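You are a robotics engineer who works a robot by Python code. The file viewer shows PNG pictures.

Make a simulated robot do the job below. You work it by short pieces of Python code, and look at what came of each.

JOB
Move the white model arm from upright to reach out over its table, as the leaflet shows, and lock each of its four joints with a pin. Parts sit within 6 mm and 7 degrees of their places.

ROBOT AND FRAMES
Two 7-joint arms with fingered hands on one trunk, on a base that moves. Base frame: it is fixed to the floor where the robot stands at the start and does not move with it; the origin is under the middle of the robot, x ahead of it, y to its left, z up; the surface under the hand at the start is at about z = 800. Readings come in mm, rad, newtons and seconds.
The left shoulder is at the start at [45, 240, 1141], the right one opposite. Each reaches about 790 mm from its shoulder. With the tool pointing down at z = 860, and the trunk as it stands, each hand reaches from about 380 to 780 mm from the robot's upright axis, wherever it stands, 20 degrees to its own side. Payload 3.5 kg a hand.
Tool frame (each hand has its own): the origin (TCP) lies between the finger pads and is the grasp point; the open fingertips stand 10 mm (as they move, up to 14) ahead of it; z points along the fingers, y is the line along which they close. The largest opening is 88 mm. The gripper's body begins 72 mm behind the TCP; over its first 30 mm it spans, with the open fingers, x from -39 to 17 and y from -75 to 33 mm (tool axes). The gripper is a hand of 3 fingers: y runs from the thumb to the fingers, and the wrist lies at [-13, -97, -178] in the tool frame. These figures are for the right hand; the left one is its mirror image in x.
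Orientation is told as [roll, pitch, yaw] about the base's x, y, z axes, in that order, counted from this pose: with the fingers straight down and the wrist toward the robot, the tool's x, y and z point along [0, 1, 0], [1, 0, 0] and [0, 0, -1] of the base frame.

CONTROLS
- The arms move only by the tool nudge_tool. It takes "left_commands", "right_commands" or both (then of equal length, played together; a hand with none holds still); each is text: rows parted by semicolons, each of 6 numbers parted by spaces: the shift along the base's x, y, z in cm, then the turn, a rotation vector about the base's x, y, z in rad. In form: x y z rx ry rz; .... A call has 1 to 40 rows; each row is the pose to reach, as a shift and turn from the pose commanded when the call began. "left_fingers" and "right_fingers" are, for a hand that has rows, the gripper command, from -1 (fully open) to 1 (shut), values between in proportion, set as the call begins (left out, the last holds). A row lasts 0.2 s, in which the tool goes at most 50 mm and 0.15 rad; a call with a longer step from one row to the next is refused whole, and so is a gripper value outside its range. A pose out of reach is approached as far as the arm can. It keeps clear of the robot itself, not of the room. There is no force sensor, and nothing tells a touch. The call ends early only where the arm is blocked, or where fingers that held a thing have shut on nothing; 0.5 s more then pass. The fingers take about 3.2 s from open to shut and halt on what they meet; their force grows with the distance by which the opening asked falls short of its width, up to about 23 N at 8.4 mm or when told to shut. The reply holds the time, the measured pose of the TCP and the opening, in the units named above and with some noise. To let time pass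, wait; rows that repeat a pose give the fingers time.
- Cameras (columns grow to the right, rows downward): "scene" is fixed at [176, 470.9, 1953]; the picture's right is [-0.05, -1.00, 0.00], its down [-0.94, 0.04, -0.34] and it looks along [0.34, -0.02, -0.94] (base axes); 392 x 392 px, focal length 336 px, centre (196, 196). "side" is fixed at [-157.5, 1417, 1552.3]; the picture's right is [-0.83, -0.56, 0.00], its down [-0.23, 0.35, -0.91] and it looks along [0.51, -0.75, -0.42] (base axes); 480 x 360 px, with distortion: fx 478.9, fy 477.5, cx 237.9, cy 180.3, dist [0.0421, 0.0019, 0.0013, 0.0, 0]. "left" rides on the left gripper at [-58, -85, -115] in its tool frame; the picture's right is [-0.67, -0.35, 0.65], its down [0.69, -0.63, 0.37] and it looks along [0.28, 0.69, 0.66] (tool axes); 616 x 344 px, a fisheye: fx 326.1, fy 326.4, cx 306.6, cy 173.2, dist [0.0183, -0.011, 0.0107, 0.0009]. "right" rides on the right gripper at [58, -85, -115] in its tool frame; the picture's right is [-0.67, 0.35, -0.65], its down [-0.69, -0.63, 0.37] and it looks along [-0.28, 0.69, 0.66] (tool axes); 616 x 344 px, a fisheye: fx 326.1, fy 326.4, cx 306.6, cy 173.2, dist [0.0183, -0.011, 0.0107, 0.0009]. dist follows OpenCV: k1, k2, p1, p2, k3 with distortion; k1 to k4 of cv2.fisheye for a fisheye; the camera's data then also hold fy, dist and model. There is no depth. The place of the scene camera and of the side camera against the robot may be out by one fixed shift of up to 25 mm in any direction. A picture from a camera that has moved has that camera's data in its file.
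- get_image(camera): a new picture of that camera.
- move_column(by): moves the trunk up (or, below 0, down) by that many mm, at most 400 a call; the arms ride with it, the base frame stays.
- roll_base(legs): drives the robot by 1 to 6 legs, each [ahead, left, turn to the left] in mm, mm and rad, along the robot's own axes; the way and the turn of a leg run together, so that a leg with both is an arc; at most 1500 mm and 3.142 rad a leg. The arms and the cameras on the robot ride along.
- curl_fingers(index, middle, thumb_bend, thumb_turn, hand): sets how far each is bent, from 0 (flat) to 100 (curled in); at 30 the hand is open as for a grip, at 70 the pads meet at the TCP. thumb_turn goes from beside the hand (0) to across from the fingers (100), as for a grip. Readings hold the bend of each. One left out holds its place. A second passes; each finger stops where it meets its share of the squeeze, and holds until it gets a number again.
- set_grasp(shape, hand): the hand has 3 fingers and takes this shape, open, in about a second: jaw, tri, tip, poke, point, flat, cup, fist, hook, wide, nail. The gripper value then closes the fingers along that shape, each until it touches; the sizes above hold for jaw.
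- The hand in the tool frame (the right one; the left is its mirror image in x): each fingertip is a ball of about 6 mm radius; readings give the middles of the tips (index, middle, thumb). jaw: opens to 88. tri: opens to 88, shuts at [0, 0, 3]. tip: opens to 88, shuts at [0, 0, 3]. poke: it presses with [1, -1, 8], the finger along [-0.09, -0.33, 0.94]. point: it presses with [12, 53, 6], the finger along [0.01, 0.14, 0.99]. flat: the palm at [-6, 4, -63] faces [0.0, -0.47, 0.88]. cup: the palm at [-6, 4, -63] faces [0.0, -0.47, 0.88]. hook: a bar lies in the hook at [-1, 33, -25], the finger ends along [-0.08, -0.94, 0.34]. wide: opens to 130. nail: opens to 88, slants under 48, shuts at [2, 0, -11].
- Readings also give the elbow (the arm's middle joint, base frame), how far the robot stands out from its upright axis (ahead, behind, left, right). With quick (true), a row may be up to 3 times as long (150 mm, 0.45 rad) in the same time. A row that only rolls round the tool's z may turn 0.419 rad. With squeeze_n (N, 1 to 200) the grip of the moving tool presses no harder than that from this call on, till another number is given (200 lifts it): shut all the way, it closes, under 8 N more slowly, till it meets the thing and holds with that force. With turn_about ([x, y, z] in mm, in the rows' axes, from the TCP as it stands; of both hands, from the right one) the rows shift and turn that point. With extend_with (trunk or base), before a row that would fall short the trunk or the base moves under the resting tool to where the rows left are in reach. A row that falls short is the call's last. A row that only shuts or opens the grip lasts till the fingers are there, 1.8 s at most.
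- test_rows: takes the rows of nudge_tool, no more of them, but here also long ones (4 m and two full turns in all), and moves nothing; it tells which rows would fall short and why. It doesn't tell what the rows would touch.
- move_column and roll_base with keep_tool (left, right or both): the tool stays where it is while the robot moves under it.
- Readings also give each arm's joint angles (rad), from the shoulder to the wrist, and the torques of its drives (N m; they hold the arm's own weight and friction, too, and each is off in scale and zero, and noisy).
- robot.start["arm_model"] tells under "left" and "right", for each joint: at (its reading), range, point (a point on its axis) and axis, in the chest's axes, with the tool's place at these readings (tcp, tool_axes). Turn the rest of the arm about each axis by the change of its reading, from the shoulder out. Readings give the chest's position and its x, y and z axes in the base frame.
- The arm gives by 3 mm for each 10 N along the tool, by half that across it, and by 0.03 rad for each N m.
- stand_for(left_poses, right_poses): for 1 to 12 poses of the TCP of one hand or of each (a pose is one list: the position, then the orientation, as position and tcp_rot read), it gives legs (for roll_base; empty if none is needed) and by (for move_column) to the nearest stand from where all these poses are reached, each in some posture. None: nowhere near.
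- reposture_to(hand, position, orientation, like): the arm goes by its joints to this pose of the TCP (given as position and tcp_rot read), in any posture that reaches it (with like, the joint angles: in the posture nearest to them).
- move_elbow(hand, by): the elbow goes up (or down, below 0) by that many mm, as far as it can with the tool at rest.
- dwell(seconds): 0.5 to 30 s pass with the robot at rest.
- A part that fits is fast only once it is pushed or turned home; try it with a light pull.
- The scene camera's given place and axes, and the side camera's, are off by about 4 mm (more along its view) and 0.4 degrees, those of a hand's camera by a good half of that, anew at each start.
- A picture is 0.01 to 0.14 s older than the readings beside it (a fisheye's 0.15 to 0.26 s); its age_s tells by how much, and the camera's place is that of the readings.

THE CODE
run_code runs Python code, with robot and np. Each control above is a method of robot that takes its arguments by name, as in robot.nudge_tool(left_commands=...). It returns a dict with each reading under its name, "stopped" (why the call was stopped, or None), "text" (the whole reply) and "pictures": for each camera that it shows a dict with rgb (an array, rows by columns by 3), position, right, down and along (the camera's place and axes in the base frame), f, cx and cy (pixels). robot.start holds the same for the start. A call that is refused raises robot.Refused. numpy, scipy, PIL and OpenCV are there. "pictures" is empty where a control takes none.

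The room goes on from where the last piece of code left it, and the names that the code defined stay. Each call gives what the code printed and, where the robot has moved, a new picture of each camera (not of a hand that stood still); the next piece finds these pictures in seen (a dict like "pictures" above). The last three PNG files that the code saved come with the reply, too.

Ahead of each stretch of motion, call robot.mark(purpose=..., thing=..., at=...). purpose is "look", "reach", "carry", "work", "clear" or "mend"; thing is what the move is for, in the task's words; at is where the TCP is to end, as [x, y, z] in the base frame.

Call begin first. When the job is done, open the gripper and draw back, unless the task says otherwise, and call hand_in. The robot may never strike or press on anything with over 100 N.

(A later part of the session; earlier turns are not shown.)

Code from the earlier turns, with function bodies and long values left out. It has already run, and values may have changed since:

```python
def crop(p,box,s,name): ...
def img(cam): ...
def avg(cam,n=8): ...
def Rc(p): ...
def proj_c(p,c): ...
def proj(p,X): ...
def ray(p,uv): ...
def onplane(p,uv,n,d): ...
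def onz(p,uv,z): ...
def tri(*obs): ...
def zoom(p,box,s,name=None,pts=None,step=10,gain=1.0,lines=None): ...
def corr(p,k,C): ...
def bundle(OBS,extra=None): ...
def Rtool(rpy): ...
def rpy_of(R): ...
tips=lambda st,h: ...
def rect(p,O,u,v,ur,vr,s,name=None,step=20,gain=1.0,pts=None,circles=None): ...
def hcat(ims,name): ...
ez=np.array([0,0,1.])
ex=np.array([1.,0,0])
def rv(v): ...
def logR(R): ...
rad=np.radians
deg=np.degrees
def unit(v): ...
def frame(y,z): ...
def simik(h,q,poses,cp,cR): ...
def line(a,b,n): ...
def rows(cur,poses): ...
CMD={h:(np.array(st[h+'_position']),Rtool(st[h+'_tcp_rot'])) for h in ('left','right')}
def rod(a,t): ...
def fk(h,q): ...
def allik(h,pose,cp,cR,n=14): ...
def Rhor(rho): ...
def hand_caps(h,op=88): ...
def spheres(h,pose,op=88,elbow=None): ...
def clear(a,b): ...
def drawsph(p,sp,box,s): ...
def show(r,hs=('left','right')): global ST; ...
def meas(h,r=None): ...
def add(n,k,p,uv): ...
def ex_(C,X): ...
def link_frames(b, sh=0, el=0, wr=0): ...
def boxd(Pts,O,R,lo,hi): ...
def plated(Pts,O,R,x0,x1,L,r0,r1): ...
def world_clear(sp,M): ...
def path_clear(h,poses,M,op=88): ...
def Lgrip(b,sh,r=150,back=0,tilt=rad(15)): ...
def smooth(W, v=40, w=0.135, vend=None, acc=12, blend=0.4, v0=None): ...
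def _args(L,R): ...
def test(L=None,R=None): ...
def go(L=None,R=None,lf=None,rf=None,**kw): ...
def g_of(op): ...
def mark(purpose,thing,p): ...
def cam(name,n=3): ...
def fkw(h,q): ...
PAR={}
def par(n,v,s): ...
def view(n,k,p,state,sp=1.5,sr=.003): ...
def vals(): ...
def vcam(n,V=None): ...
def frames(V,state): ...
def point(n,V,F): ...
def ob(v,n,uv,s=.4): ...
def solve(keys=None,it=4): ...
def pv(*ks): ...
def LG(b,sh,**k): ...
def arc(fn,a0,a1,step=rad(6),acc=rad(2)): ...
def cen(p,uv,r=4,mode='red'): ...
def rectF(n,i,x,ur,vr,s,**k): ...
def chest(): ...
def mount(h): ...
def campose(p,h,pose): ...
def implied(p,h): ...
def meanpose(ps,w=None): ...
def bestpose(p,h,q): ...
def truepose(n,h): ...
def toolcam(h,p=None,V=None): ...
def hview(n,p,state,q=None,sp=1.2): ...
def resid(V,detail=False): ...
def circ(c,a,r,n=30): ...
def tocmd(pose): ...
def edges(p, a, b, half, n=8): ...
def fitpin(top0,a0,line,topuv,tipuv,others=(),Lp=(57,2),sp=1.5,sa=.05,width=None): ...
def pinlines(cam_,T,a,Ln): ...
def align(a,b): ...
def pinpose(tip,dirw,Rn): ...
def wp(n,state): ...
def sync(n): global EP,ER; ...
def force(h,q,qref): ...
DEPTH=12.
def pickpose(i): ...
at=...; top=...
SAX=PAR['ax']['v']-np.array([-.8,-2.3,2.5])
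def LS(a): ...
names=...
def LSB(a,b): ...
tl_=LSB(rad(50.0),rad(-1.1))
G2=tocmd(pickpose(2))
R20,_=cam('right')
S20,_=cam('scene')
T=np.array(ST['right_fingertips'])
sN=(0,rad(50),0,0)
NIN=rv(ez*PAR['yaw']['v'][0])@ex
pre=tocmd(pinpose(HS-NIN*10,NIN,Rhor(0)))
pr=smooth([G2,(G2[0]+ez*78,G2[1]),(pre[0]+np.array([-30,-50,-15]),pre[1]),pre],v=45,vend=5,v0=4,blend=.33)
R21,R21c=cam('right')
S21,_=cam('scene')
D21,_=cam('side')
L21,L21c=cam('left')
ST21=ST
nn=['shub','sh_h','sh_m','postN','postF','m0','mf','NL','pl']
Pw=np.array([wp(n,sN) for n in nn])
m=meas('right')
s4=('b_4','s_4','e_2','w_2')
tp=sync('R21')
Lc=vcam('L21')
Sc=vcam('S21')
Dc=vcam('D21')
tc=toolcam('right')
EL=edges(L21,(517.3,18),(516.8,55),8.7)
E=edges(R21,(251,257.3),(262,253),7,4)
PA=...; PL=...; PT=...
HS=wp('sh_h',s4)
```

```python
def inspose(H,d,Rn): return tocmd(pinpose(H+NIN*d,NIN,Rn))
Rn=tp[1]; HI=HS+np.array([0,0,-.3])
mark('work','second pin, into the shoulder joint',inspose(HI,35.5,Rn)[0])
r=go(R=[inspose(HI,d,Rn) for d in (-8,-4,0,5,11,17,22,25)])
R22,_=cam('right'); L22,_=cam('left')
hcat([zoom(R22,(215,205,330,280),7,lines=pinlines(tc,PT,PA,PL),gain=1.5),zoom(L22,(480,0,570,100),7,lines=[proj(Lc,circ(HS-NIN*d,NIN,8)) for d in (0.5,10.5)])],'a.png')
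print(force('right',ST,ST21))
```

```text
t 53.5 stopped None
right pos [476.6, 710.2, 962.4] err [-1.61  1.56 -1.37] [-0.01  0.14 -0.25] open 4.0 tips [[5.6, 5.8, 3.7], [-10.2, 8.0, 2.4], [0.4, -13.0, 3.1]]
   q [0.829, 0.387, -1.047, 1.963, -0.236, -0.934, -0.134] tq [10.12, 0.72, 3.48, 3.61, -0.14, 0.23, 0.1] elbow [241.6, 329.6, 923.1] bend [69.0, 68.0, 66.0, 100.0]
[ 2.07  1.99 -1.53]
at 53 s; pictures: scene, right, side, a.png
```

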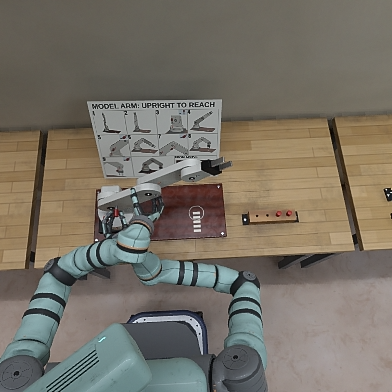

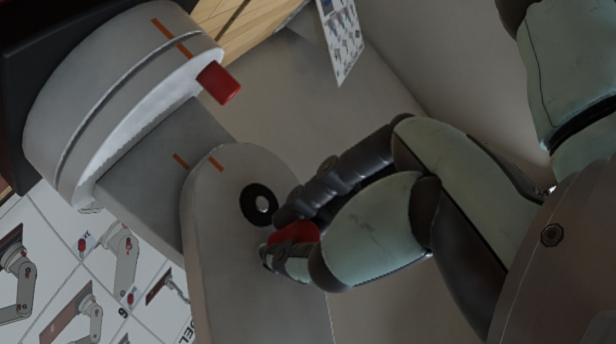

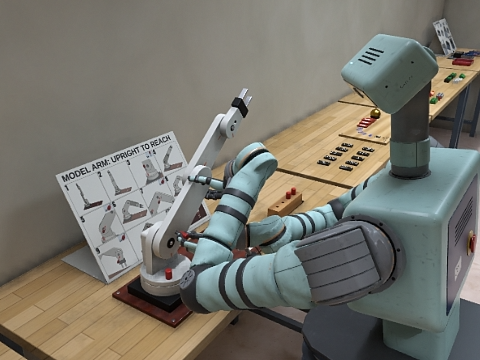

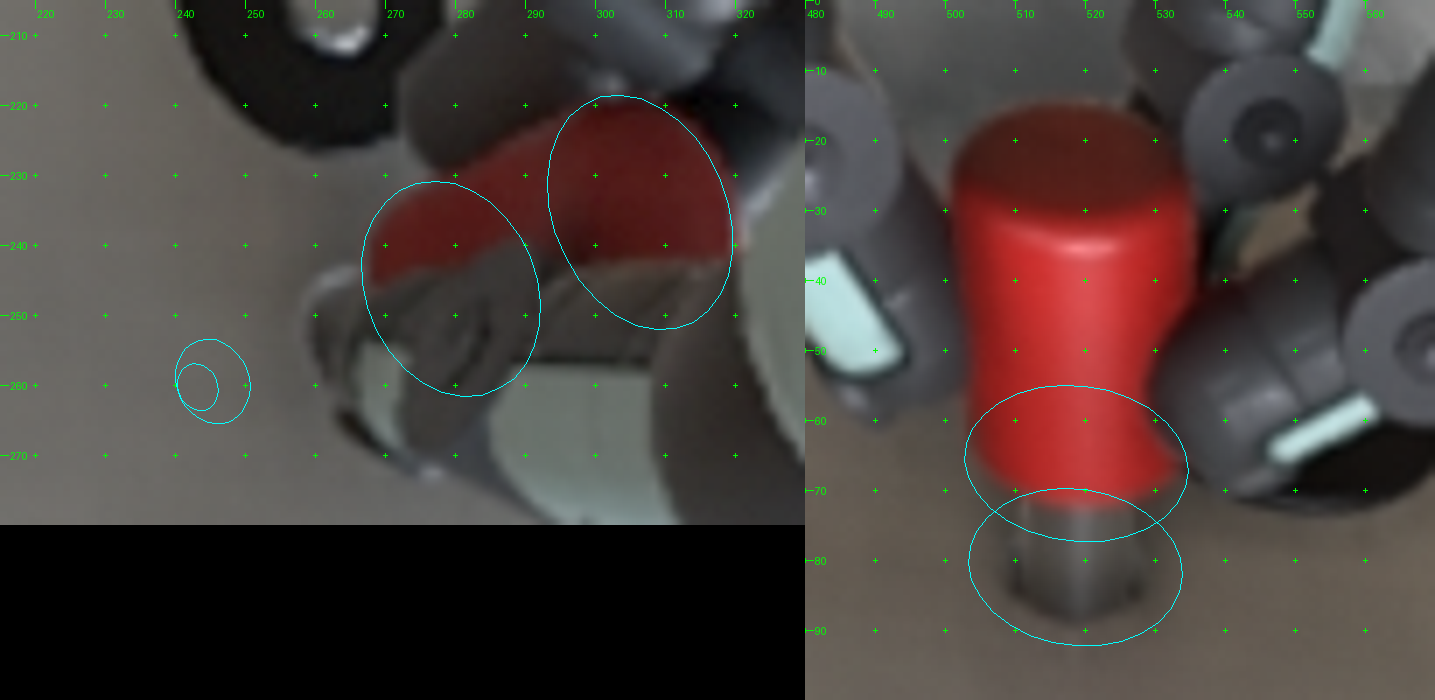

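```python
ST22=ST
hview('R22',R22,s4); q=vcam('R22')
for n,rr in (('shf',11),('m0',9),('mf',13)):
    uv=cen(R22,proj(q,wp(n,s4)),rr+3); uv=cen(R22,uv,rr+1); print(n,uv,proj(q,wp(n,s4))); ob('R22',n,uv,.7 if n=='shf' else 1.2)
ob('R22','shub',(259.8,204.8),1)
solve(['vR22']); tp=sync('R22')
print('top',tp[0]+tp[1]@PT,'tip',tp[0]+tp[1]@(PT+PA*PL),HS)
HI=HS.copy()
r=go(R=[inspose(HI,d,Rn) for d in (27,31,35,37.5,39)])
R23,_=cam('right'); L23,_=cam('left')
hcat([zoom(R23,(215,205,330,280),7,lines=pinlines(tc,PT,PA,PL),gain=1.5),zoom(L23,(480,0,570,100),7,lines=[proj(Lc,circ(HS-NIN*d,NIN,8)) for d in (0.5,21.5)])],'a.png')
print(force('right',ST,ST22))
```

```text
shf [180.86 161.42] [182.56 162.52]
m0 [185.18  51.3 ] [186.52  51.32]
mf [162.71  28.89] [163.89  28.4 ]
rms 0.5159546969045147
sync [-1.29  0.81  0.02] [ 0.07  0.07 -0.25]
top [467.44 708.59 966.75] tip [524.94 708.61 966.85] [501.65 708.56 967.7 ]
t 54.7 stopped None
right pos [491.1, 708.4, 964.5] err [-2.81 -0.17 -0.21] [-0.15  0.1   0.06] open 4.6 tips [[5.6, 6.1, 4.8], [-10.2, 8.0, 2.4], [-0.1, -11.3, 2.9]]
   q [0.867, 0.407, -1.049, 1.927, -0.225, -0.895, -0.11] tq [12.39, 2.51, 7.05, 1.47, -1.08, -0.64, -0.1] elbow [251.0, 327.7, 935.0] bend [69.0, 68.0, 66.0, 100.0]
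[10.48  0.45  3.18]
at 55 s; pictures: scene, right, side, a.png
```

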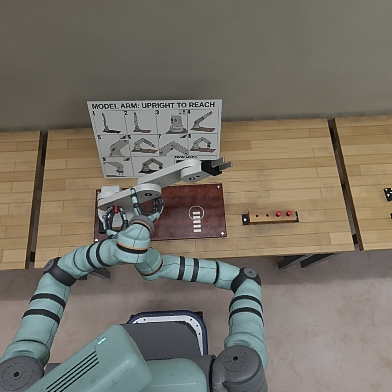

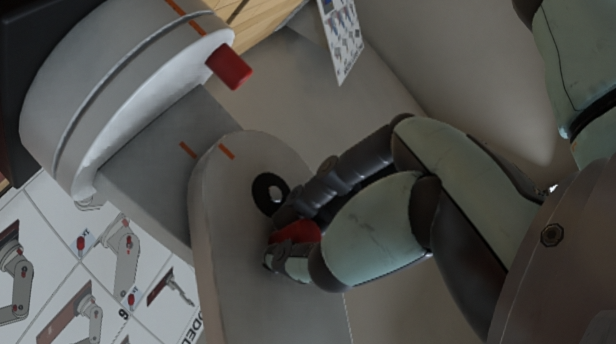

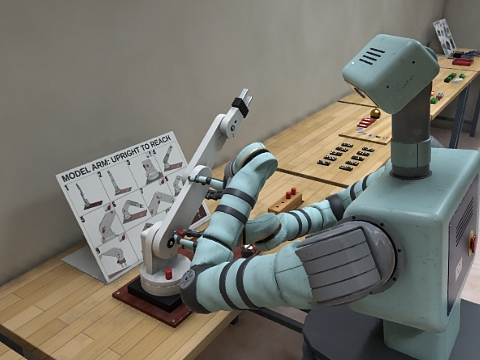

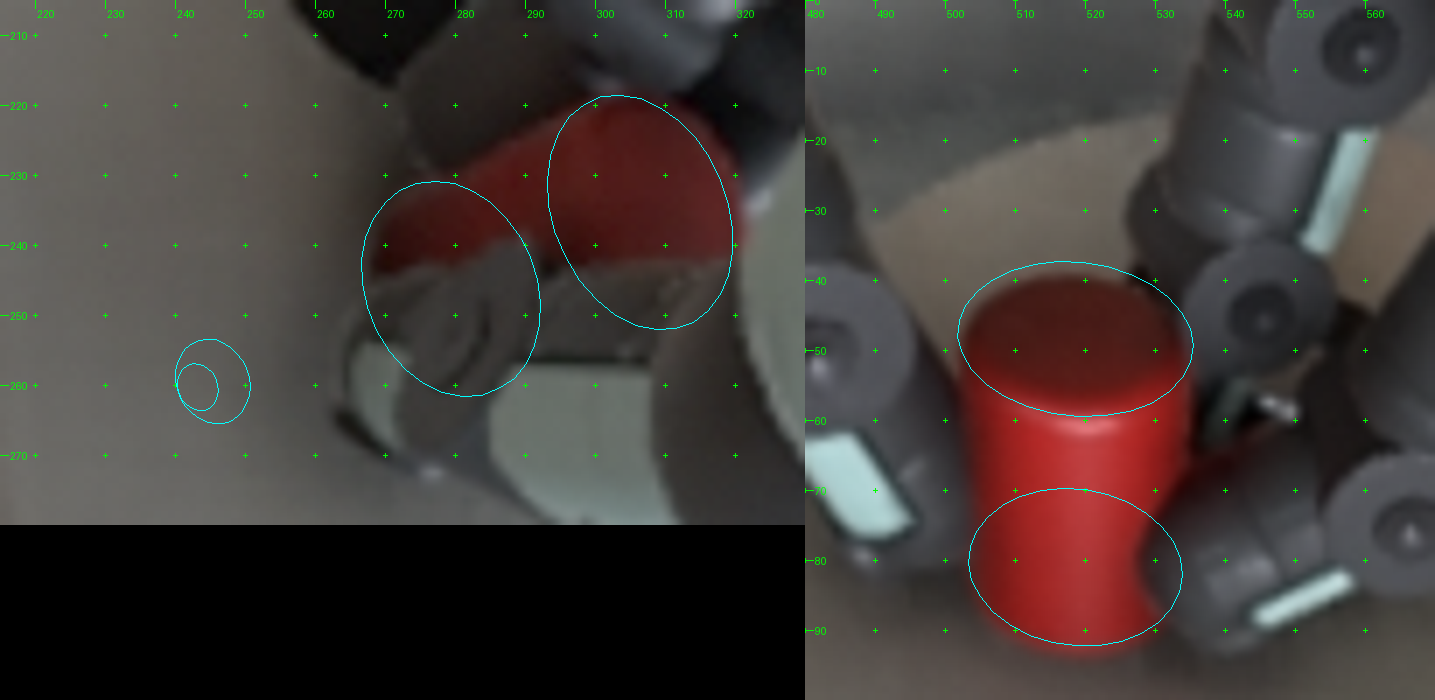

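```python
r=go(R=[inspose(HI,d,Rn) for d in (41.5,42.5,39,35,32,31)])
R24,_=cam('right'); L24,_=cam('left')
hcat([zoom(R24,(215,205,330,280),7,lines=pinlines(tc,PT,PA,PL),gain=1.5),zoom(L24,(480,0,570,100),7,lines=[proj(Lc,circ(HS-NIN*d,NIN,8)) for d in (0.5,21.5)])],'a.png')
print(force('right',ST,ST22))
```

```text
t 56.9 stopped None
right pos [485.8, 708.0, 964.4] err [-0.11 -0.53 -0.31] [-0.27  0.1   0.06] open 5.4 tips [[5.6, 6.1, 4.8], [-10.2, 8.0, 2.4], [-1.2, -12.5, 2.2]]
   q [0.857, 0.403, -1.051, 1.946, -0.223, -0.913, -0.117] tq [10.4, -0.17, 3.97, 4.75, -0.57, 0.15, -0.01] elbow [249.5, 329.3, 932.2] bend [69.0, 68.0, 65.0, 100.0]
[-2.68 -2.09  2.77]
at 57 s; pictures: scene, right, side, a.png
```

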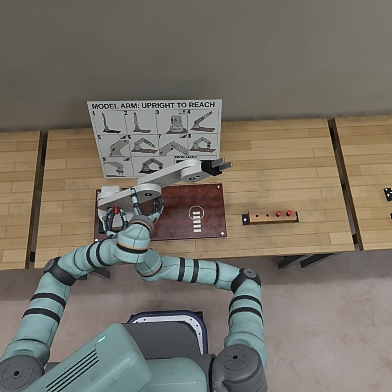

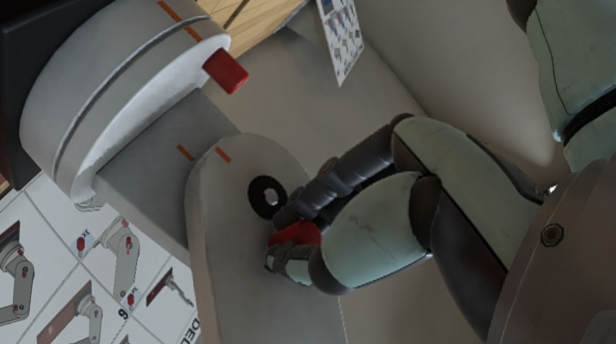

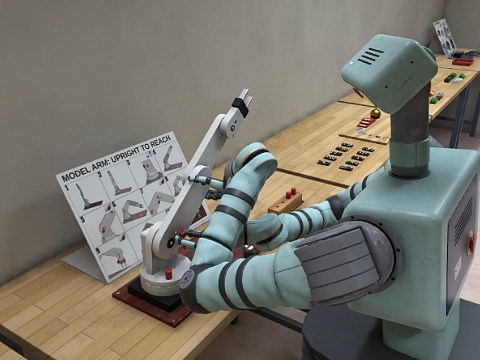

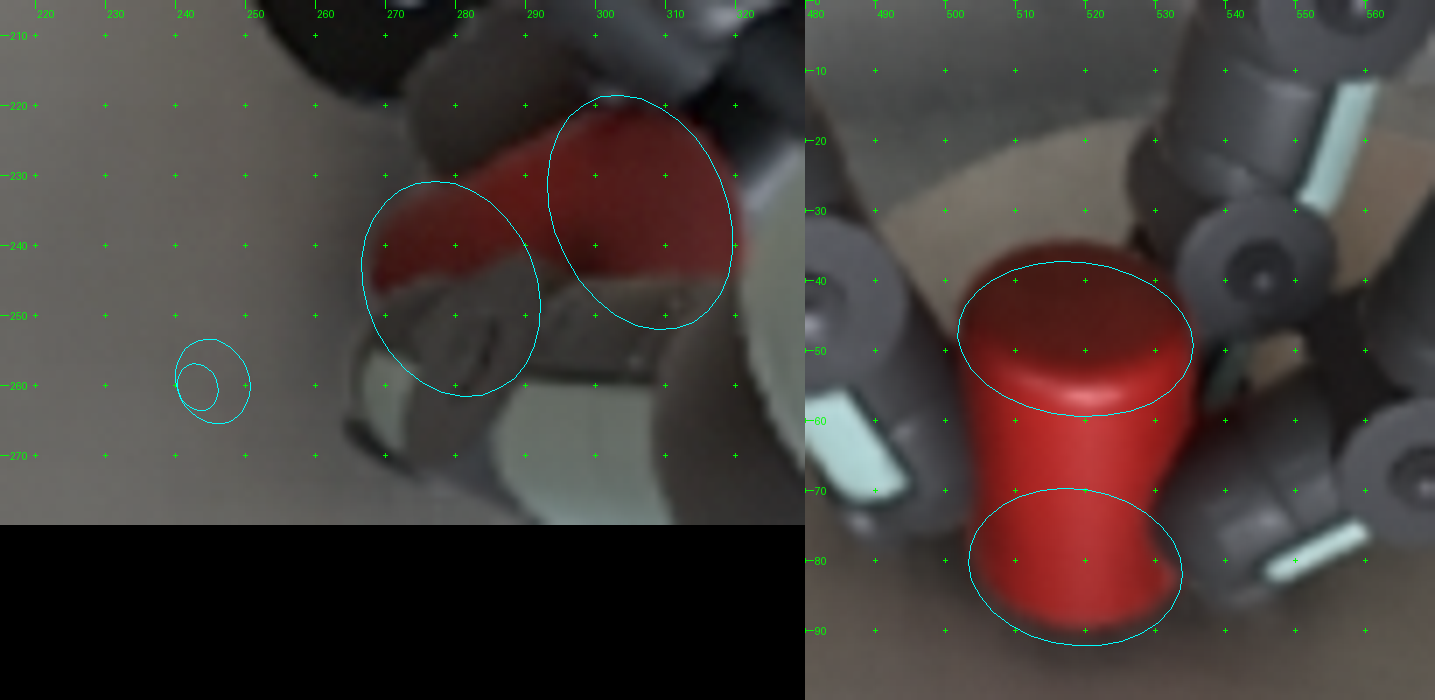

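```python
r=go(R=[inspose(HI,d,Rn) for d in (34,37,38)])
mark('clear','second pin',inspose(HI,10,Rn)[0])
r=go(R=[inspose(HI,d,Rn) for d in (37.5,37,36,32,24,14)],rf=g_of(36))
L25,_=cam('left'); R25,_=cam('right')
hcat([zoom(R25,(215,205,330,280),7,gain=1.5),zoom(L25,(480,0,570,100),7,lines=[proj(Lc,circ(HS-NIN*d,NIN,8)) for d in (0.5,21.5)])],'a.png')
AX=PAR['ax']['v']*[1,1,0]; YAW=PAR['yaw']['v'][0]
LEP=np.array([-.8,-3.,1.8])
def LF(e,r=95,lat=12,back=0,offs=rad(-20)):
    O,Rl=frames(vals(),(0,rad(50),e,0))[2]
    R=rv(ex*offs)@frame([1,0,0],[0,-1,0])
    return O+Rl@(np.array([10.5,lat,r])-back*R[:,2])-LEP,Rl@R
c=CMD['left']
pl=smooth([c,(c[0]-c[1][:,2]*55,c[1]),(LF(0,back=85)[0]-ex*50,rv(logR(LF(0)[1]@c[1].T)*.75)@c[1]),LF(0,back=60),LF(0)],v=35,vend=6,v0=1.5)
print(len(pl),path_clear('left',pl,sN,88),path_clear('left',pl[8:],sN,60))
print(np.array([p for p,R in pl]).round())
pa=arc(LF,0,rad(70),step=rad(6),acc=rad(2))
test(L=pl[::2]+pa)
print([(o[0],o[2]) for o in simik('left',ST['left_joint angles'],pl+pa,*chest())[::6]])
print([world_clear(spheres('left',LF(rad(e)),18),(0,rad(50),rad(e),0)) for e in (0,70)])
```

```text
t 57.6 stopped None
right pos [491.2, 710.2, 965.0] err [-1.71  1.64  0.29] [-0.15  0.1   0.06] open 5.5 tips [[5.6, 6.1, 4.8], [-10.2, 8.0, 2.4], [-1.2, -12.5, 2.2]]
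   q [0.864, 0.405, -1.045, 1.93, -0.225, -0.897, -0.117] tq [12.37, 1.02, 5.97, 3.03, -1.0, -0.15, -0.06] elbow [252.5, 329.1, 934.6] bend [69.0, 68.0, 65.0, 100.0]
t 60.9 stopped None
right pos [469.3, 708.3, 965.5] err [ 0.39 -0.15  0.79] [-0.21  0.04  0.01] open 35.9 tips [[4.3, 24.2, 3.2], [-9.9, 23.7, 3.2], [-0.4, -25.3, 2.8]]
   q [0.826, 0.398, -1.058, 1.997, -0.225, -0.953, -0.133] tq [10.15, 0.62, 3.72, 3.81, -0.39, 0.11, 0.05] elbow [244.7, 327.3, 922.9] bend [53.0, 54.0, 54.0, 100.0]
39 {'upper': (-6, 0, 22), 'fore': (12, 0, 23), 'hand': (36, 4, 38)} {'upper': (4, 0, 14), 'fore': (15, 4, 30), 'hand': (32, 4, 30)}
[[ 507.  615. 1045.]
 [ 504.  614. 1045.]
 [ 500.  613. 1046.]
 [ 494.  612. 1047.]
 [ 487.  610. 1048.]
 [ 478.  608. 1049.]
 [ 469.  606. 1051.]
 [ 461.  604. 1054.]
 [ 458.  603. 1057.]
 [ 458.  603. 1060.]
 [ 458.  604. 1064.]
 [ 459.  604. 1067.]
 [ 460.  604. 1071.]
 [ 461.  604. 1075.]
 [ 462.  605. 1079.]
 [ 463.  605. 1084.]
 [ 464.  605. 1089.]
 [ 466.  606. 1095.]
 [ 467.  606. 1100.]
 [ 468.  606. 1106.]
 [ 470.  607. 1112.]
 [ 471.  607. 1119.]
 [ 473.  608. 1126.]
 [ 474.  608. 1132.]
 [ 476.  609. 1139.]
 [ 478.  609. 1146.]
 [ 480.  609. 1152.]
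 [ 483.  609. 1157.]
 [ 487.  608. 1162.]
 [ 491.  607. 1165.]
 [ 497.  605. 1166.]
 [ 505.  601. 1165.]
 [ 514.  598. 1163.]
 [ 522.  594. 1161.]
 [ 530.  586. 1157.]
 [ 534.  568. 1146.]
 [ 534.  553. 1137.]
 [ 534.  542. 1131.]
 [ 534.  537. 1128.]]
every row is in reach
left fingertips at the last pose, as now bent (base frame): [[572.0, 506.0, 1019.0], [572.0, 521.0, 1022.0], [491.0, 511.0, 1021.0]]
[(array([ 1.12,  0.25, -0.72,  1.98,  0.94, -2.16, -0.62]), array([306.78, 864.49, 989.51])), (array([ 1.29,  0.37, -0.91,  2.08,  1.15, -2.27, -0.27]), array([ 330.71,  879.62, 1038.97])), (array([ 1.57,  0.55, -1.21,  2.17,  1.17, -2.09, -0.35]), array([ 349.38,  903.6 , 1132.53])), (array([ 1.69,  0.7 , -1.37,  2.26,  0.97, -1.86, -0.87]), array([ 342.81,  935.97, 1177.99])), (array([ 1.78,  0.96, -1.45,  2.3 ,  0.68, -1.35, -1.75]), array([ 312.97,  997.1 , 1219.68])), (array([ 2.11,  1.1 , -1.77,  2.11,  0.53, -0.63, -2.62]), array([ 272.36, 1012.06, 1297.36])), (array([ 2.39,  0.77, -2.18,  1.76, -0.13, -0.23, -2.43]), array([ 278.89,  908.78, 1354.06])), (array([ 2.6 ,  0.43, -2.43,  1.61, -0.35, -0.05, -2.1 ]), array([ 249.98,  800.75, 1384.43])), (array([ 2.5 ,  0.21, -2.26,  1.28, -1.27,  0.77, -1.91]), array([ 264.33,  739.5 , 1341.43]))]
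[{'upper': (46, 5), 'fore': (-5, 4), 'hand': (32, 4), 'post': (146, 7), 'turn': (258, 7), 'table': (300, 2), 'rack': (375, 2)}, {'upper': (43, 7), 'fore': (-5, 4), 'hand': (30, 4), 'post': (155, 2), 'turn': (194, 2), 'table': (199, 0), 'rack': (285, 0)}]
at 61 s; pictures: scene, right, side, a.png
```

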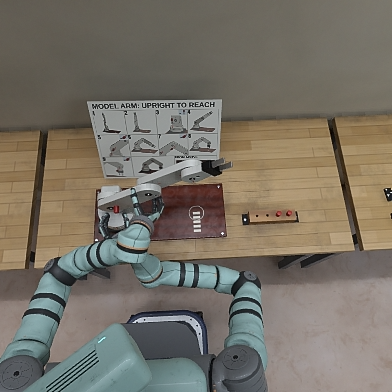

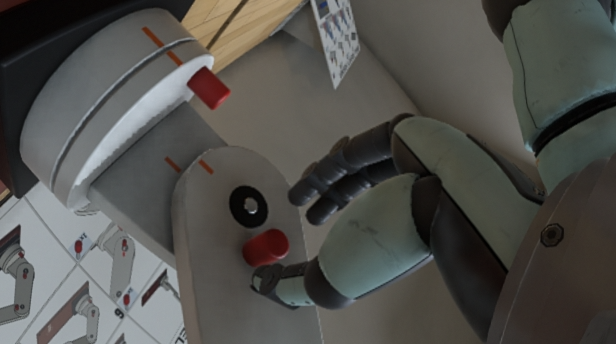

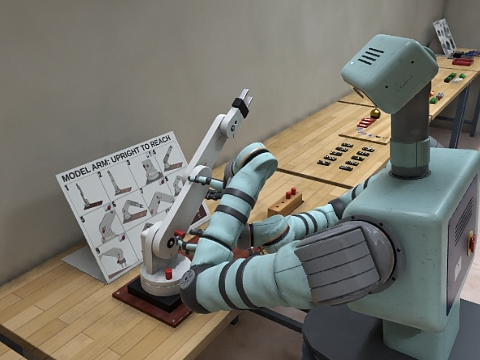

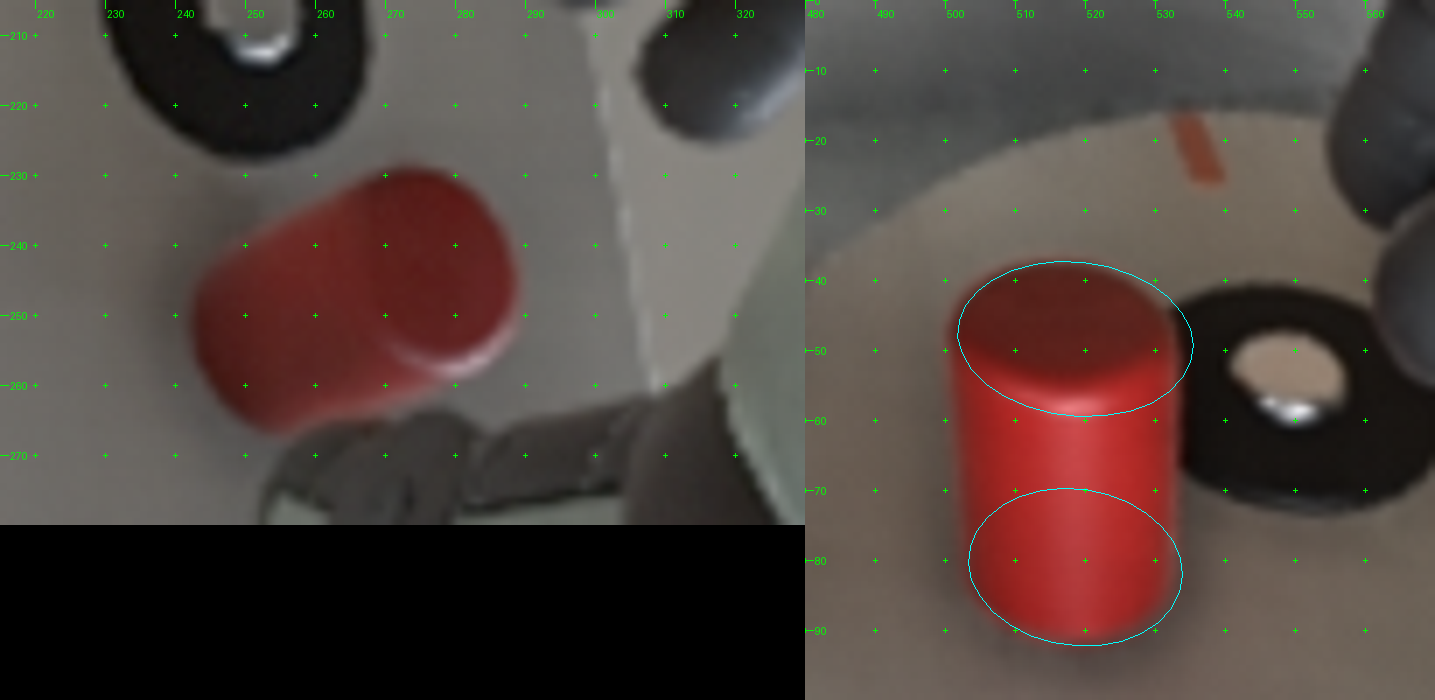

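```python
def LF(e,r=100,back=0,tilt=rad(-15)):
    O,Rl=frames(vals(),(0,rad(50.1),e,0))[2]
    R=frame([0,-1,0],[np.cos(tilt),0,-np.sin(tilt)])
    return O+Rl@(np.array([8.5,0,r])-back*R[:,2])-LEP,Rl@R
tpl=truepose('L21','left'); LEP=tpl[0]-CMD['left'][0]; print(LEP,deg(logR(tpl[1]@CMD['left'][1].T)))
O,Rl=frames(vals(),s4)[1]; print((tpl[0]+np.array(ST['left_fingertips'])@tpl[1].T-O)@Rl)
c=CMD['left']
ss=[0,0,0.01,.04,.11,.22,.36,.51,.66,.79,.9,.97,1]; w_=logR(LF(0)[1]@c[1].T)
pl=[(c[0]+(LF(0)[0]-c[0])*s_,rv(w_*s_)@c[1]) for s_ in ss]
print(path_clear('left',[(p+LEP,R) for p,R in pl],sN,88))
pa=arc(LF,0,rad(70),step=rad(6),acc=rad(2))
GP=np.array([-.7,-0.8,3.0])
EPpick=np.array([0,0,1.1]); ERpick=rv(rad([0,.15,0]))
g=pickpose(3); g=(g[0]-EPpick,ERpick.T@g[1]); c=CMD['right']
pr=smooth([c,(c[0]+np.array([-45,-8,-5]),c[1]),(g[0]+ez*55,g[1]),g],v=45,vend=6)
print(len(pr),path_clear('right',pr,sN,36),[clear(spheres('right',p,36),spheres('left',pl[min(i,len(pl)-1)],88,np.array(ST['left_elbow'])))[0] for i,p in enumerate(pr)])
print([clear(spheres('right',p,36),np.array([[*(HS-NIN*16),10,0]]))[0] for p in pr[:6]])
test(L=pl,R=pr)
test(L=pl+[pl[-1]]*(len(pr)-len(pl))+pa,R=pr)
print([(o[0],o[2]) for o in simik('left',ST['left_joint angles'],pl+pa,*chest())[::-5]])
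```

```text
[-0.09 -2.67  2.25] [ 0.05 -0.01 -0.13]
[[-10.86 -41.11 145.55]
 [ -6.91 -40.93 159.81]
 [-13.    39.98 150.93]]
{'upper': (3, 4, 0), 'fore': (8, 4, 7), 'hand': (36, 2, 12)}
20 {'upper': (34, 4, 0), 'post': (55, 4, 0), 'table': (31, 2, 19), 'rack': (6, 2, 19)} [37, 36, 46, 58, 57, 50, 51, 60, 78, 94, 115, 141, 173, 208, 239, 268, 287, 293, 298, 301]
[16, 32, 38, 54, 83, 111]
every row is in reach
left fingertips at the last pose, as now bent (base frame): [[533.0, 499.0, 1090.0], [530.0, 488.0, 1100.0], [531.0, 548.0, 1156.0]]
right fingertips at the last pose, as now bent (base frame): [[497.0, 203.0, 850.0], [507.0, 191.0, 850.0], [466.0, 164.0, 850.0]]
every row is in reach
left fingertips at the last pose, as now bent (base frame): [[533.0, 536.0, 977.0], [529.0, 523.0, 970.0], [531.0, 491.0, 1045.0]]
right fingertips at the last pose, as now bent (base frame): [[497.0, 203.0, 850.0], [507.0, 191.0, 850.0], [466.0, 164.0, 850.0]]
[(array([ 1.81,  0.18, -1.48,  1.45,  1.41, -1.96, -1.31]), array([ 341.26,  776.2 , 1165.23])), (array([ 1.75,  0.29, -1.33,  1.58,  1.23, -1.77, -1.18]), array([ 349.12,  810.6 , 1160.57])), (array([ 1.61,  0.41, -1.13,  1.77,  0.97, -1.54, -1.02]), array([ 352.46,  861.29, 1133.34])), (array([ 1.46,  0.46, -1.  ,  1.88,  0.79, -1.42, -0.91]), array([ 346.71,  890.06, 1098.48])), (array([ 1.32,  0.42, -0.91,  1.96,  0.93, -1.85, -0.64]), array([ 335.6 ,  890.15, 1054.86])), (array([ 1.15,  0.28, -0.75,  1.97,  0.96, -2.14, -0.59]), array([311.6 , 870.84, 997.92]))]
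at 61 s; pictures: scene, side
```

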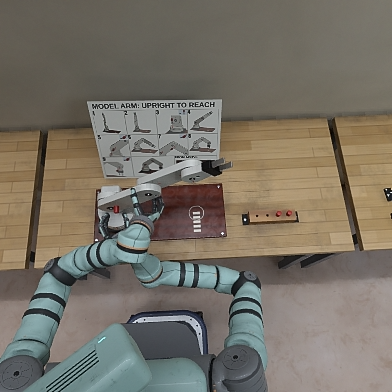

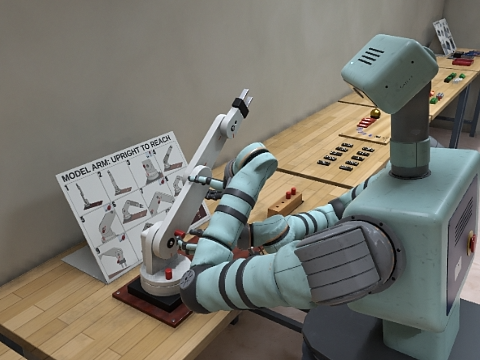

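```python
mark('reach','white model arm, forearm link',pl[-1][0])
ss=[0,0,0.004,.015,.04,.09,.16,.25,.35,.46,.57,.68,.78,.86,.93,.98,1]; c=CMD['left']
pl=[(c[0]+(LF(0)[0]-c[0])*s_,rv(w_*s_)@c[1]) for s_ in ss]
r=go(L=pl,R=pr,lf=-1)
L26,L26c=cam('left'); R26,R26c=cam('right'); S26,_=cam('scene'); D26,_=cam('side'); ST26=ST
Pw=np.array([wp(n,sN) for n in names]); T=tips(ST,'left')
zoom(S26,(100,140,240,240),9,'a.png',pts=proj(vcam('S0'),np.r_[Pw,T]),gain=1.2)
zoom(D26,(160,80,270,200),8,'b.png',pts=proj(vcam('D0'),np.r_[Pw,T]),gain=1.2)
top=GP-ez*DEPTH
Pw=np.array([PAR[k]['v'] for k in ('rk1','p3','p4','NR','FR')]); print(proj(R26c,Pw))
zoom(R26,(200,110,380,344),5,'c.png',lines=[proj(tc,circ(top+at*d,at,8)) for d in (0.5,21.5)],pts=proj(R26c,Pw),gain=1.4)
```

```text
t 65.9 stopped None
left pos [529.7, 522.5, 1123.9] err [-1.41 -2.44  2.49] [ 0.15 -0.12 -0.07] open 88.0 tips [[-5.0, 50.0, 2.3], [9.4, 50.2, 3.1], [-0.7, -49.4, 0.2]]
   q [1.318, 0.316, -0.801, 1.861, 0.752, -1.52, -1.112] tq [12.62, 2.32, 5.57, 2.1, -0.35, 0.14, -0.04] elbow [332.1, 865.7, 1047.9] bend [30.0, 30.0, 30.0, 97.0]
right pos [482.1, 182.7, 851.5] err [-1.49  0.61 -1.84] [-0.08  0.07  0.15] open 35.9 tips [[4.3, 24.2, 3.2], [-9.9, 23.7, 3.2], [-0.4, -25.3, 2.8]]
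   q [0.609, 1.381, -0.602, 1.389, 2.244, -1.073, -0.62] tq [8.99, 12.81, 5.02, 1.08, 0.22, 0.24, 0.1] elbow [138.3, 110.2, 1092.0] bend [53.0, 54.0, 54.0, 100.0]
[[255.25 115.06]
 [309.97 232.31]
 [328.82 309.48]
 [158.45  -8.98]
 [320.99  47.98]]
at 66 s; pictures: scene, right, left, side, a.png, b.png, c.png
```

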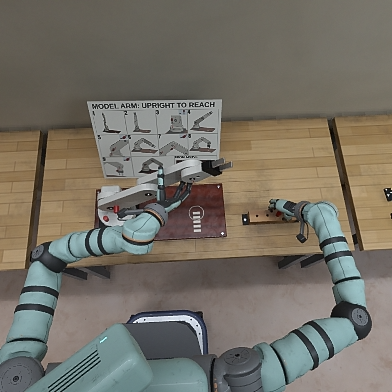

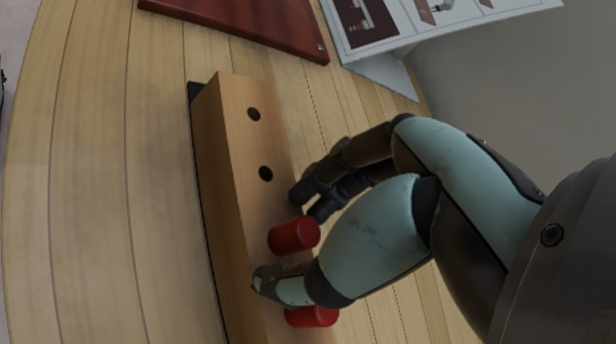

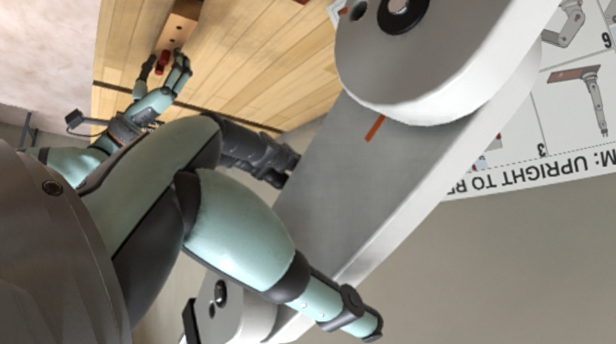

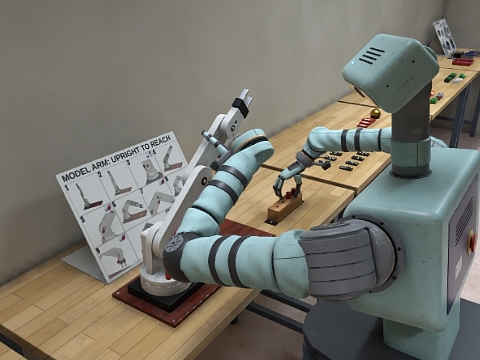

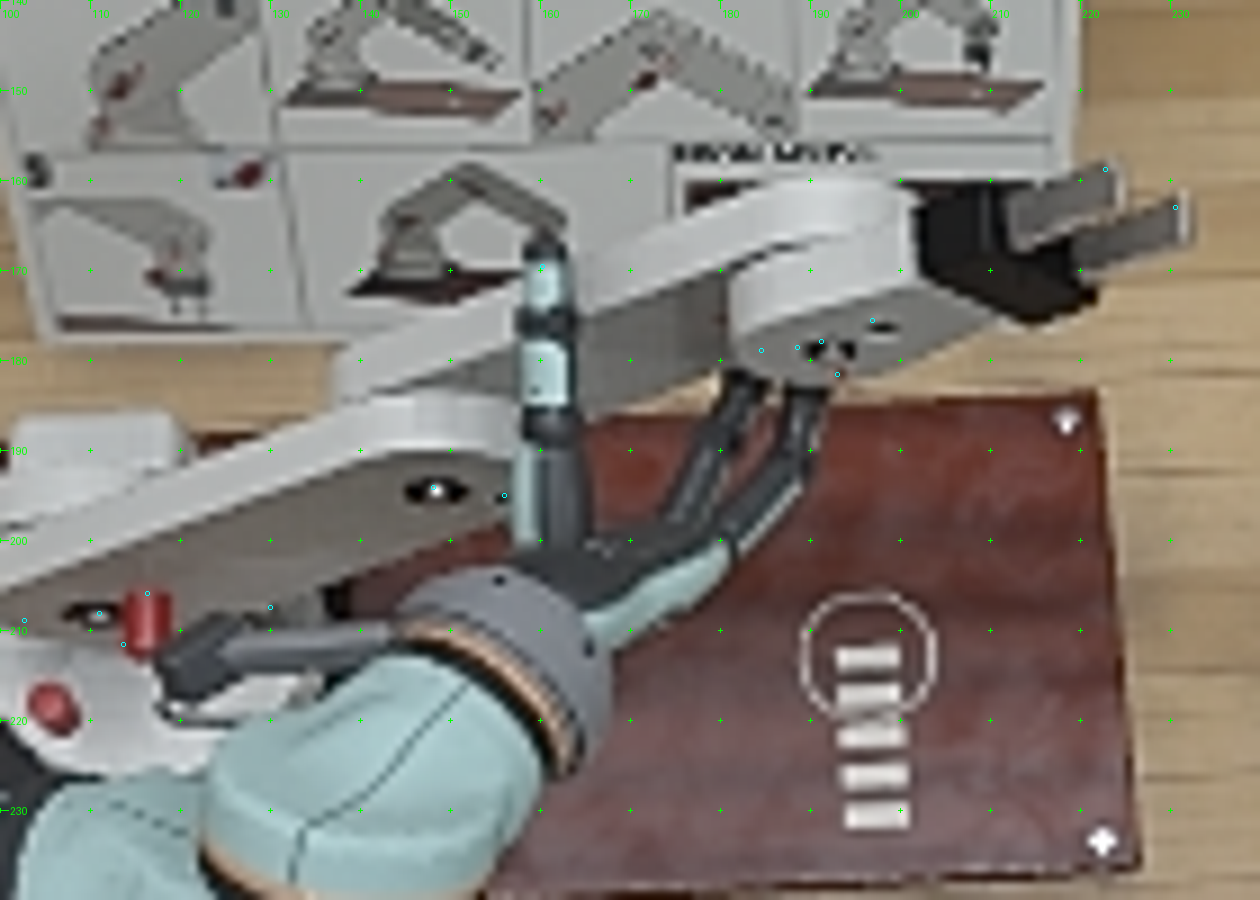

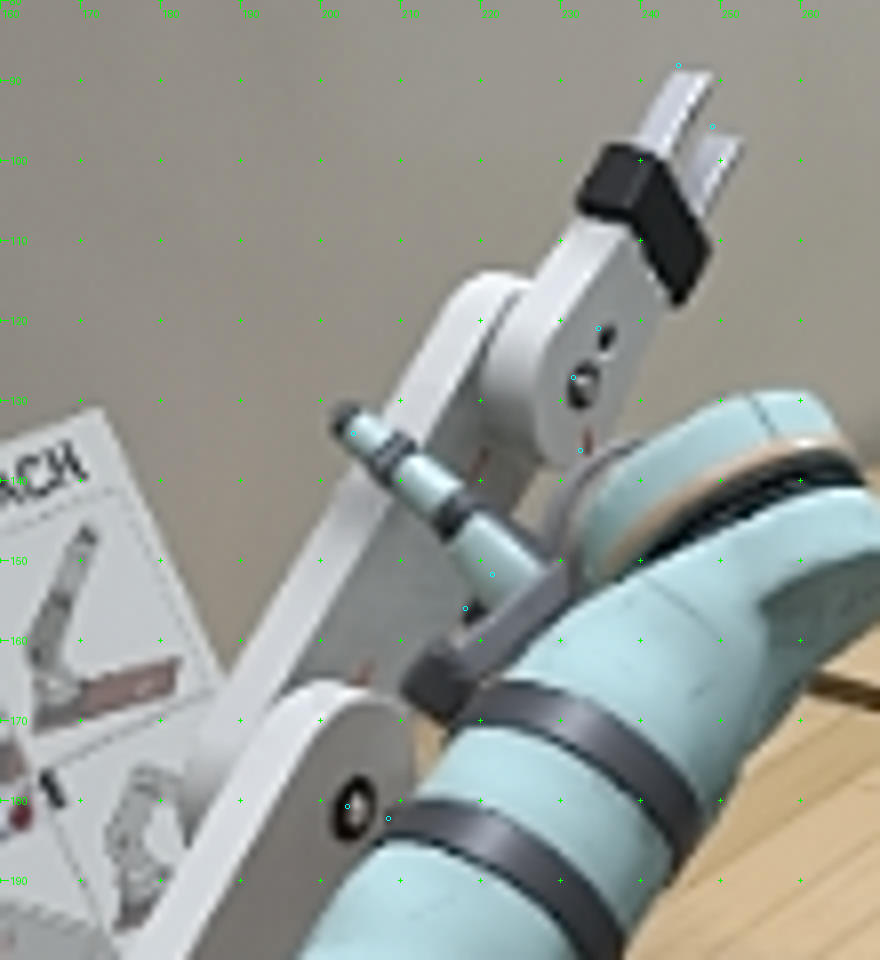

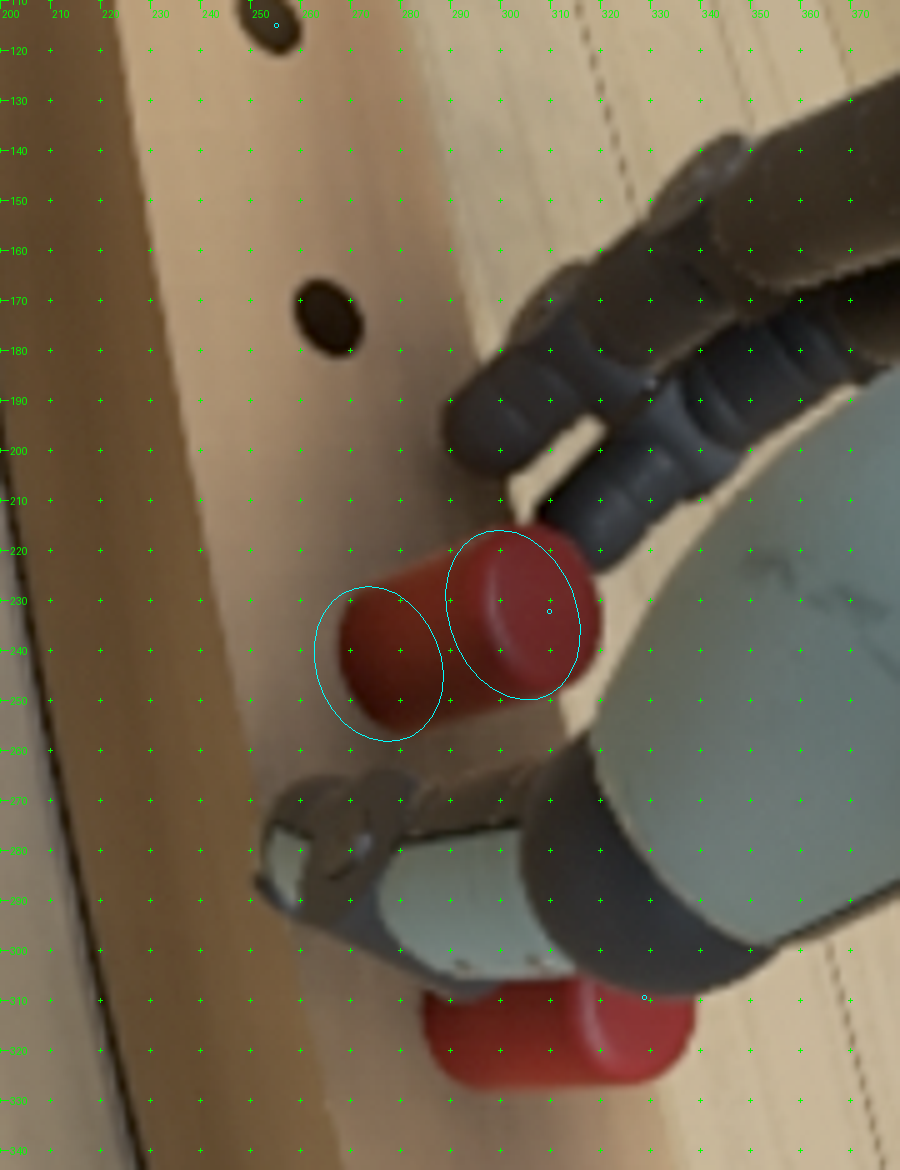

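```python
par('b_5',0,.02); par('s_5',rad(50),.02); par('e_5',0,.01); s5=('b_5','s_5','e_5','w_2')
view('S26','S',S26,s5); view('D26','D',D26,s5); hview('L26',L26,s5); hview('R26',R26,s5)
for n,uv in dict(el=(148.5,194.5),whub=(192.2,178.8),wr_h=(197.9,176.5),tf=(223.5,160.1),tn=(231.5,164.2)).items(): ob('S26',n,uv,.4)
for n,uv in dict(el=(204.2,181.1),whub=(232.7,128.2),wr_h=(235.7,122.2),tf=(246.7,89),tn=(250.8,97)).items(): ob('D26',n,uv,.4)
for n,uv in dict(p3=(307.8,231.2),rk1=cen(R26,(253.6,114),10,'dark'),FR=cen(R26,(320,47),4,'bright')).items(): ob('R26',n,uv,.6)
q=vcam('L26'); Pw=np.array([wp(n,s5) for n in names])
hcat([zoom(L26,(325,0,445,150),6,pts=proj(q,Pw)),zoom(L26,(180,250,270,344),6,pts=proj(q,Pw))],'a.png')
solve(); pv('b_5','s_5','e_5','p3','LL')
tp=sync('R26'); print(pickpose(3)[0]-tp[0])
tpl=truepose('L26','left'); O,Rl=frames(vals(),s5)[2]; print((tpl[0]+np.array(ST['left_fingertips'])@tpl[1].T-O)@Rl,tpl[0]-CMD['left'][0])
rectF('L26',2,2,(-60,60),(20,170),6,name='b.png',pts=[(0,45),(0,100),(30,100),(-30,100)])
```

```text
rms 0.5120485733485666
b_5 [-0.39] +- [0.14]
s_5 [50.54] +- [0.25]
e_5 [-0.01] +- [0.41]
p3 [483.43 181.12 863.43] +- [0.79 0.61 0.68]
LL [169.88 160.45 111.22] +- [0.47 0.55 0.5 ]
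sync [-0.39  0.19 -1.46] [ 0.02 -0.05  0.07]
[ 0.29 -0.09  2.55]
[[ 12.73 -46.89  96.21]
 [  9.84 -47.04 110.34]
 [  9.03  52.51  99.36]] [-0.99 -2.26  3.11]
at 66 s; pictures: a.png, b.png
```

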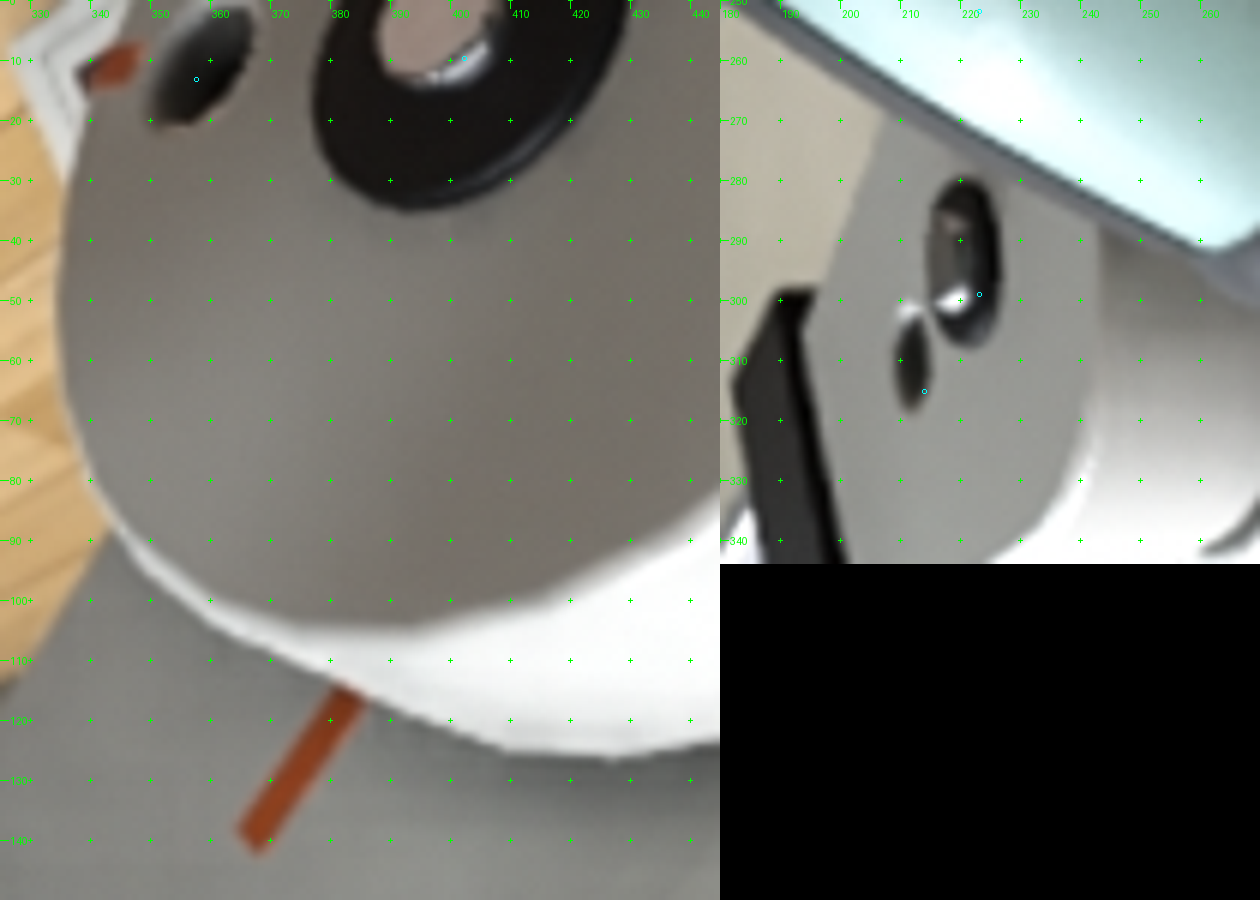

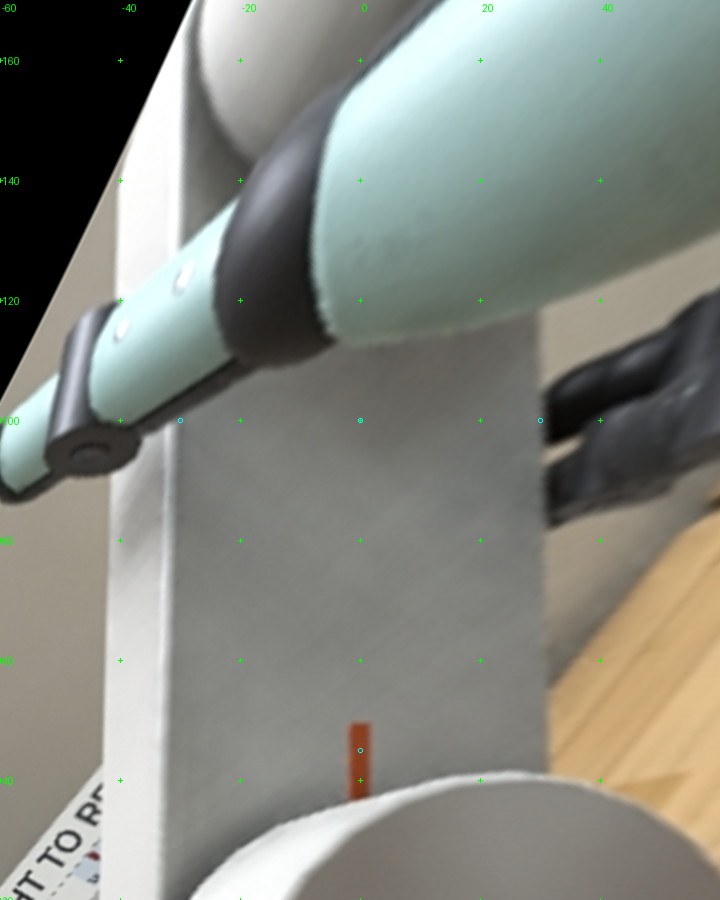

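```python
LEP=tpl[0]-CMD['left'][0]
def LF2(state,r=100,back=0,tilt=rad(-15)):
    O,Rl=frames(vals(),state)[2]
    R=frame([0,-1,0],[np.cos(tilt),0,-np.sin(tilt)])
    return O+Rl@(np.array([8.3,0,r])-back*R[:,2])-LEP,Rl@R
sa=np.array([PAR['b_5']['v'][0],PAR['s_5']['v'][0],0,0]); sb=rad([0,50,70,0])
fn=lambda e:LF2(tuple(sa+(sb-sa)*e/rad(70)))
pa=arc(fn,0,rad(70),step=rad(6),acc=rad(1.5))
r=go(L=[fn(0)]*4,lf=1,squeeze_n=20)
if 50<r['left_opening']<66 and test(L=pa):
    mark('work','white model arm, elbow joint',pa[-1][0])
    r=go(L=pa)
L27,L27c=cam('left'); S27,_=cam('scene'); D27,_=cam('side'); ST27=ST
sE=tuple(sb); Pw=np.array([wp(n,sE) for n in names])
zoom(S27,(100,160,240,250),9,'a.png',pts=proj(vcam('S0'),Pw),gain=1.2)
zoom(D27,(150,150,280,280),8,'b.png',pts=proj(vcam('D0'),Pw),gain=1.2)
hcat([zoom(L27,(325,0,445,150),6,pts=proj(L27c,Pw)),zoom(L27,(180,250,270,344),6,pts=proj(L27c,Pw))],'c.png')
```

```text
t 67.2 stopped None
left pos [530.8, 519.5, 1122.4] err [ 0.34 -3.62  3.55] [0.39 0.09 0.08] open 59.5 tips [[-5.2, 37.2, 2.7], [9.3, 35.6, 3.1], [0.2, -37.2, 1.0]]
   q [1.321, 0.316, -0.808, 1.859, 0.759, -1.518, -1.121] tq [12.81, 1.51, 5.67, 2.01, -0.42, -0.04, -0.01] elbow [331.3, 865.0, 1047.2] bend [42.0, 43.0, 44.0, 99.0]
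every row is in reach
left fingertips at the last pose, as now bent (base frame): [[534.0, 534.0, 979.0], [530.0, 522.0, 973.0], [532.0, 493.0, 1041.0]]
t 70.7 stopped None
left pos [530.7, 508.5, 1007.7] err [-1.23 -6.32  1.17] [-0.34  0.4  -0.24] open 54.7 tips [[-3.6, 34.9, 2.9], [11.6, 35.2, 3.1], [2.0, -34.1, 3.5]]
   q [1.555, 0.106, -1.176, 1.438, 1.227, -2.213, -1.405] tq [13.9, 6.6, 6.08, 0.37, -1.17, -1.94, 0.04] elbow [334.7, 778.3, 1094.3] bend [44.0, 43.0, 48.0, 100.0]
at 71 s; pictures: scene, left, side, a.png, b.png, c.png
```

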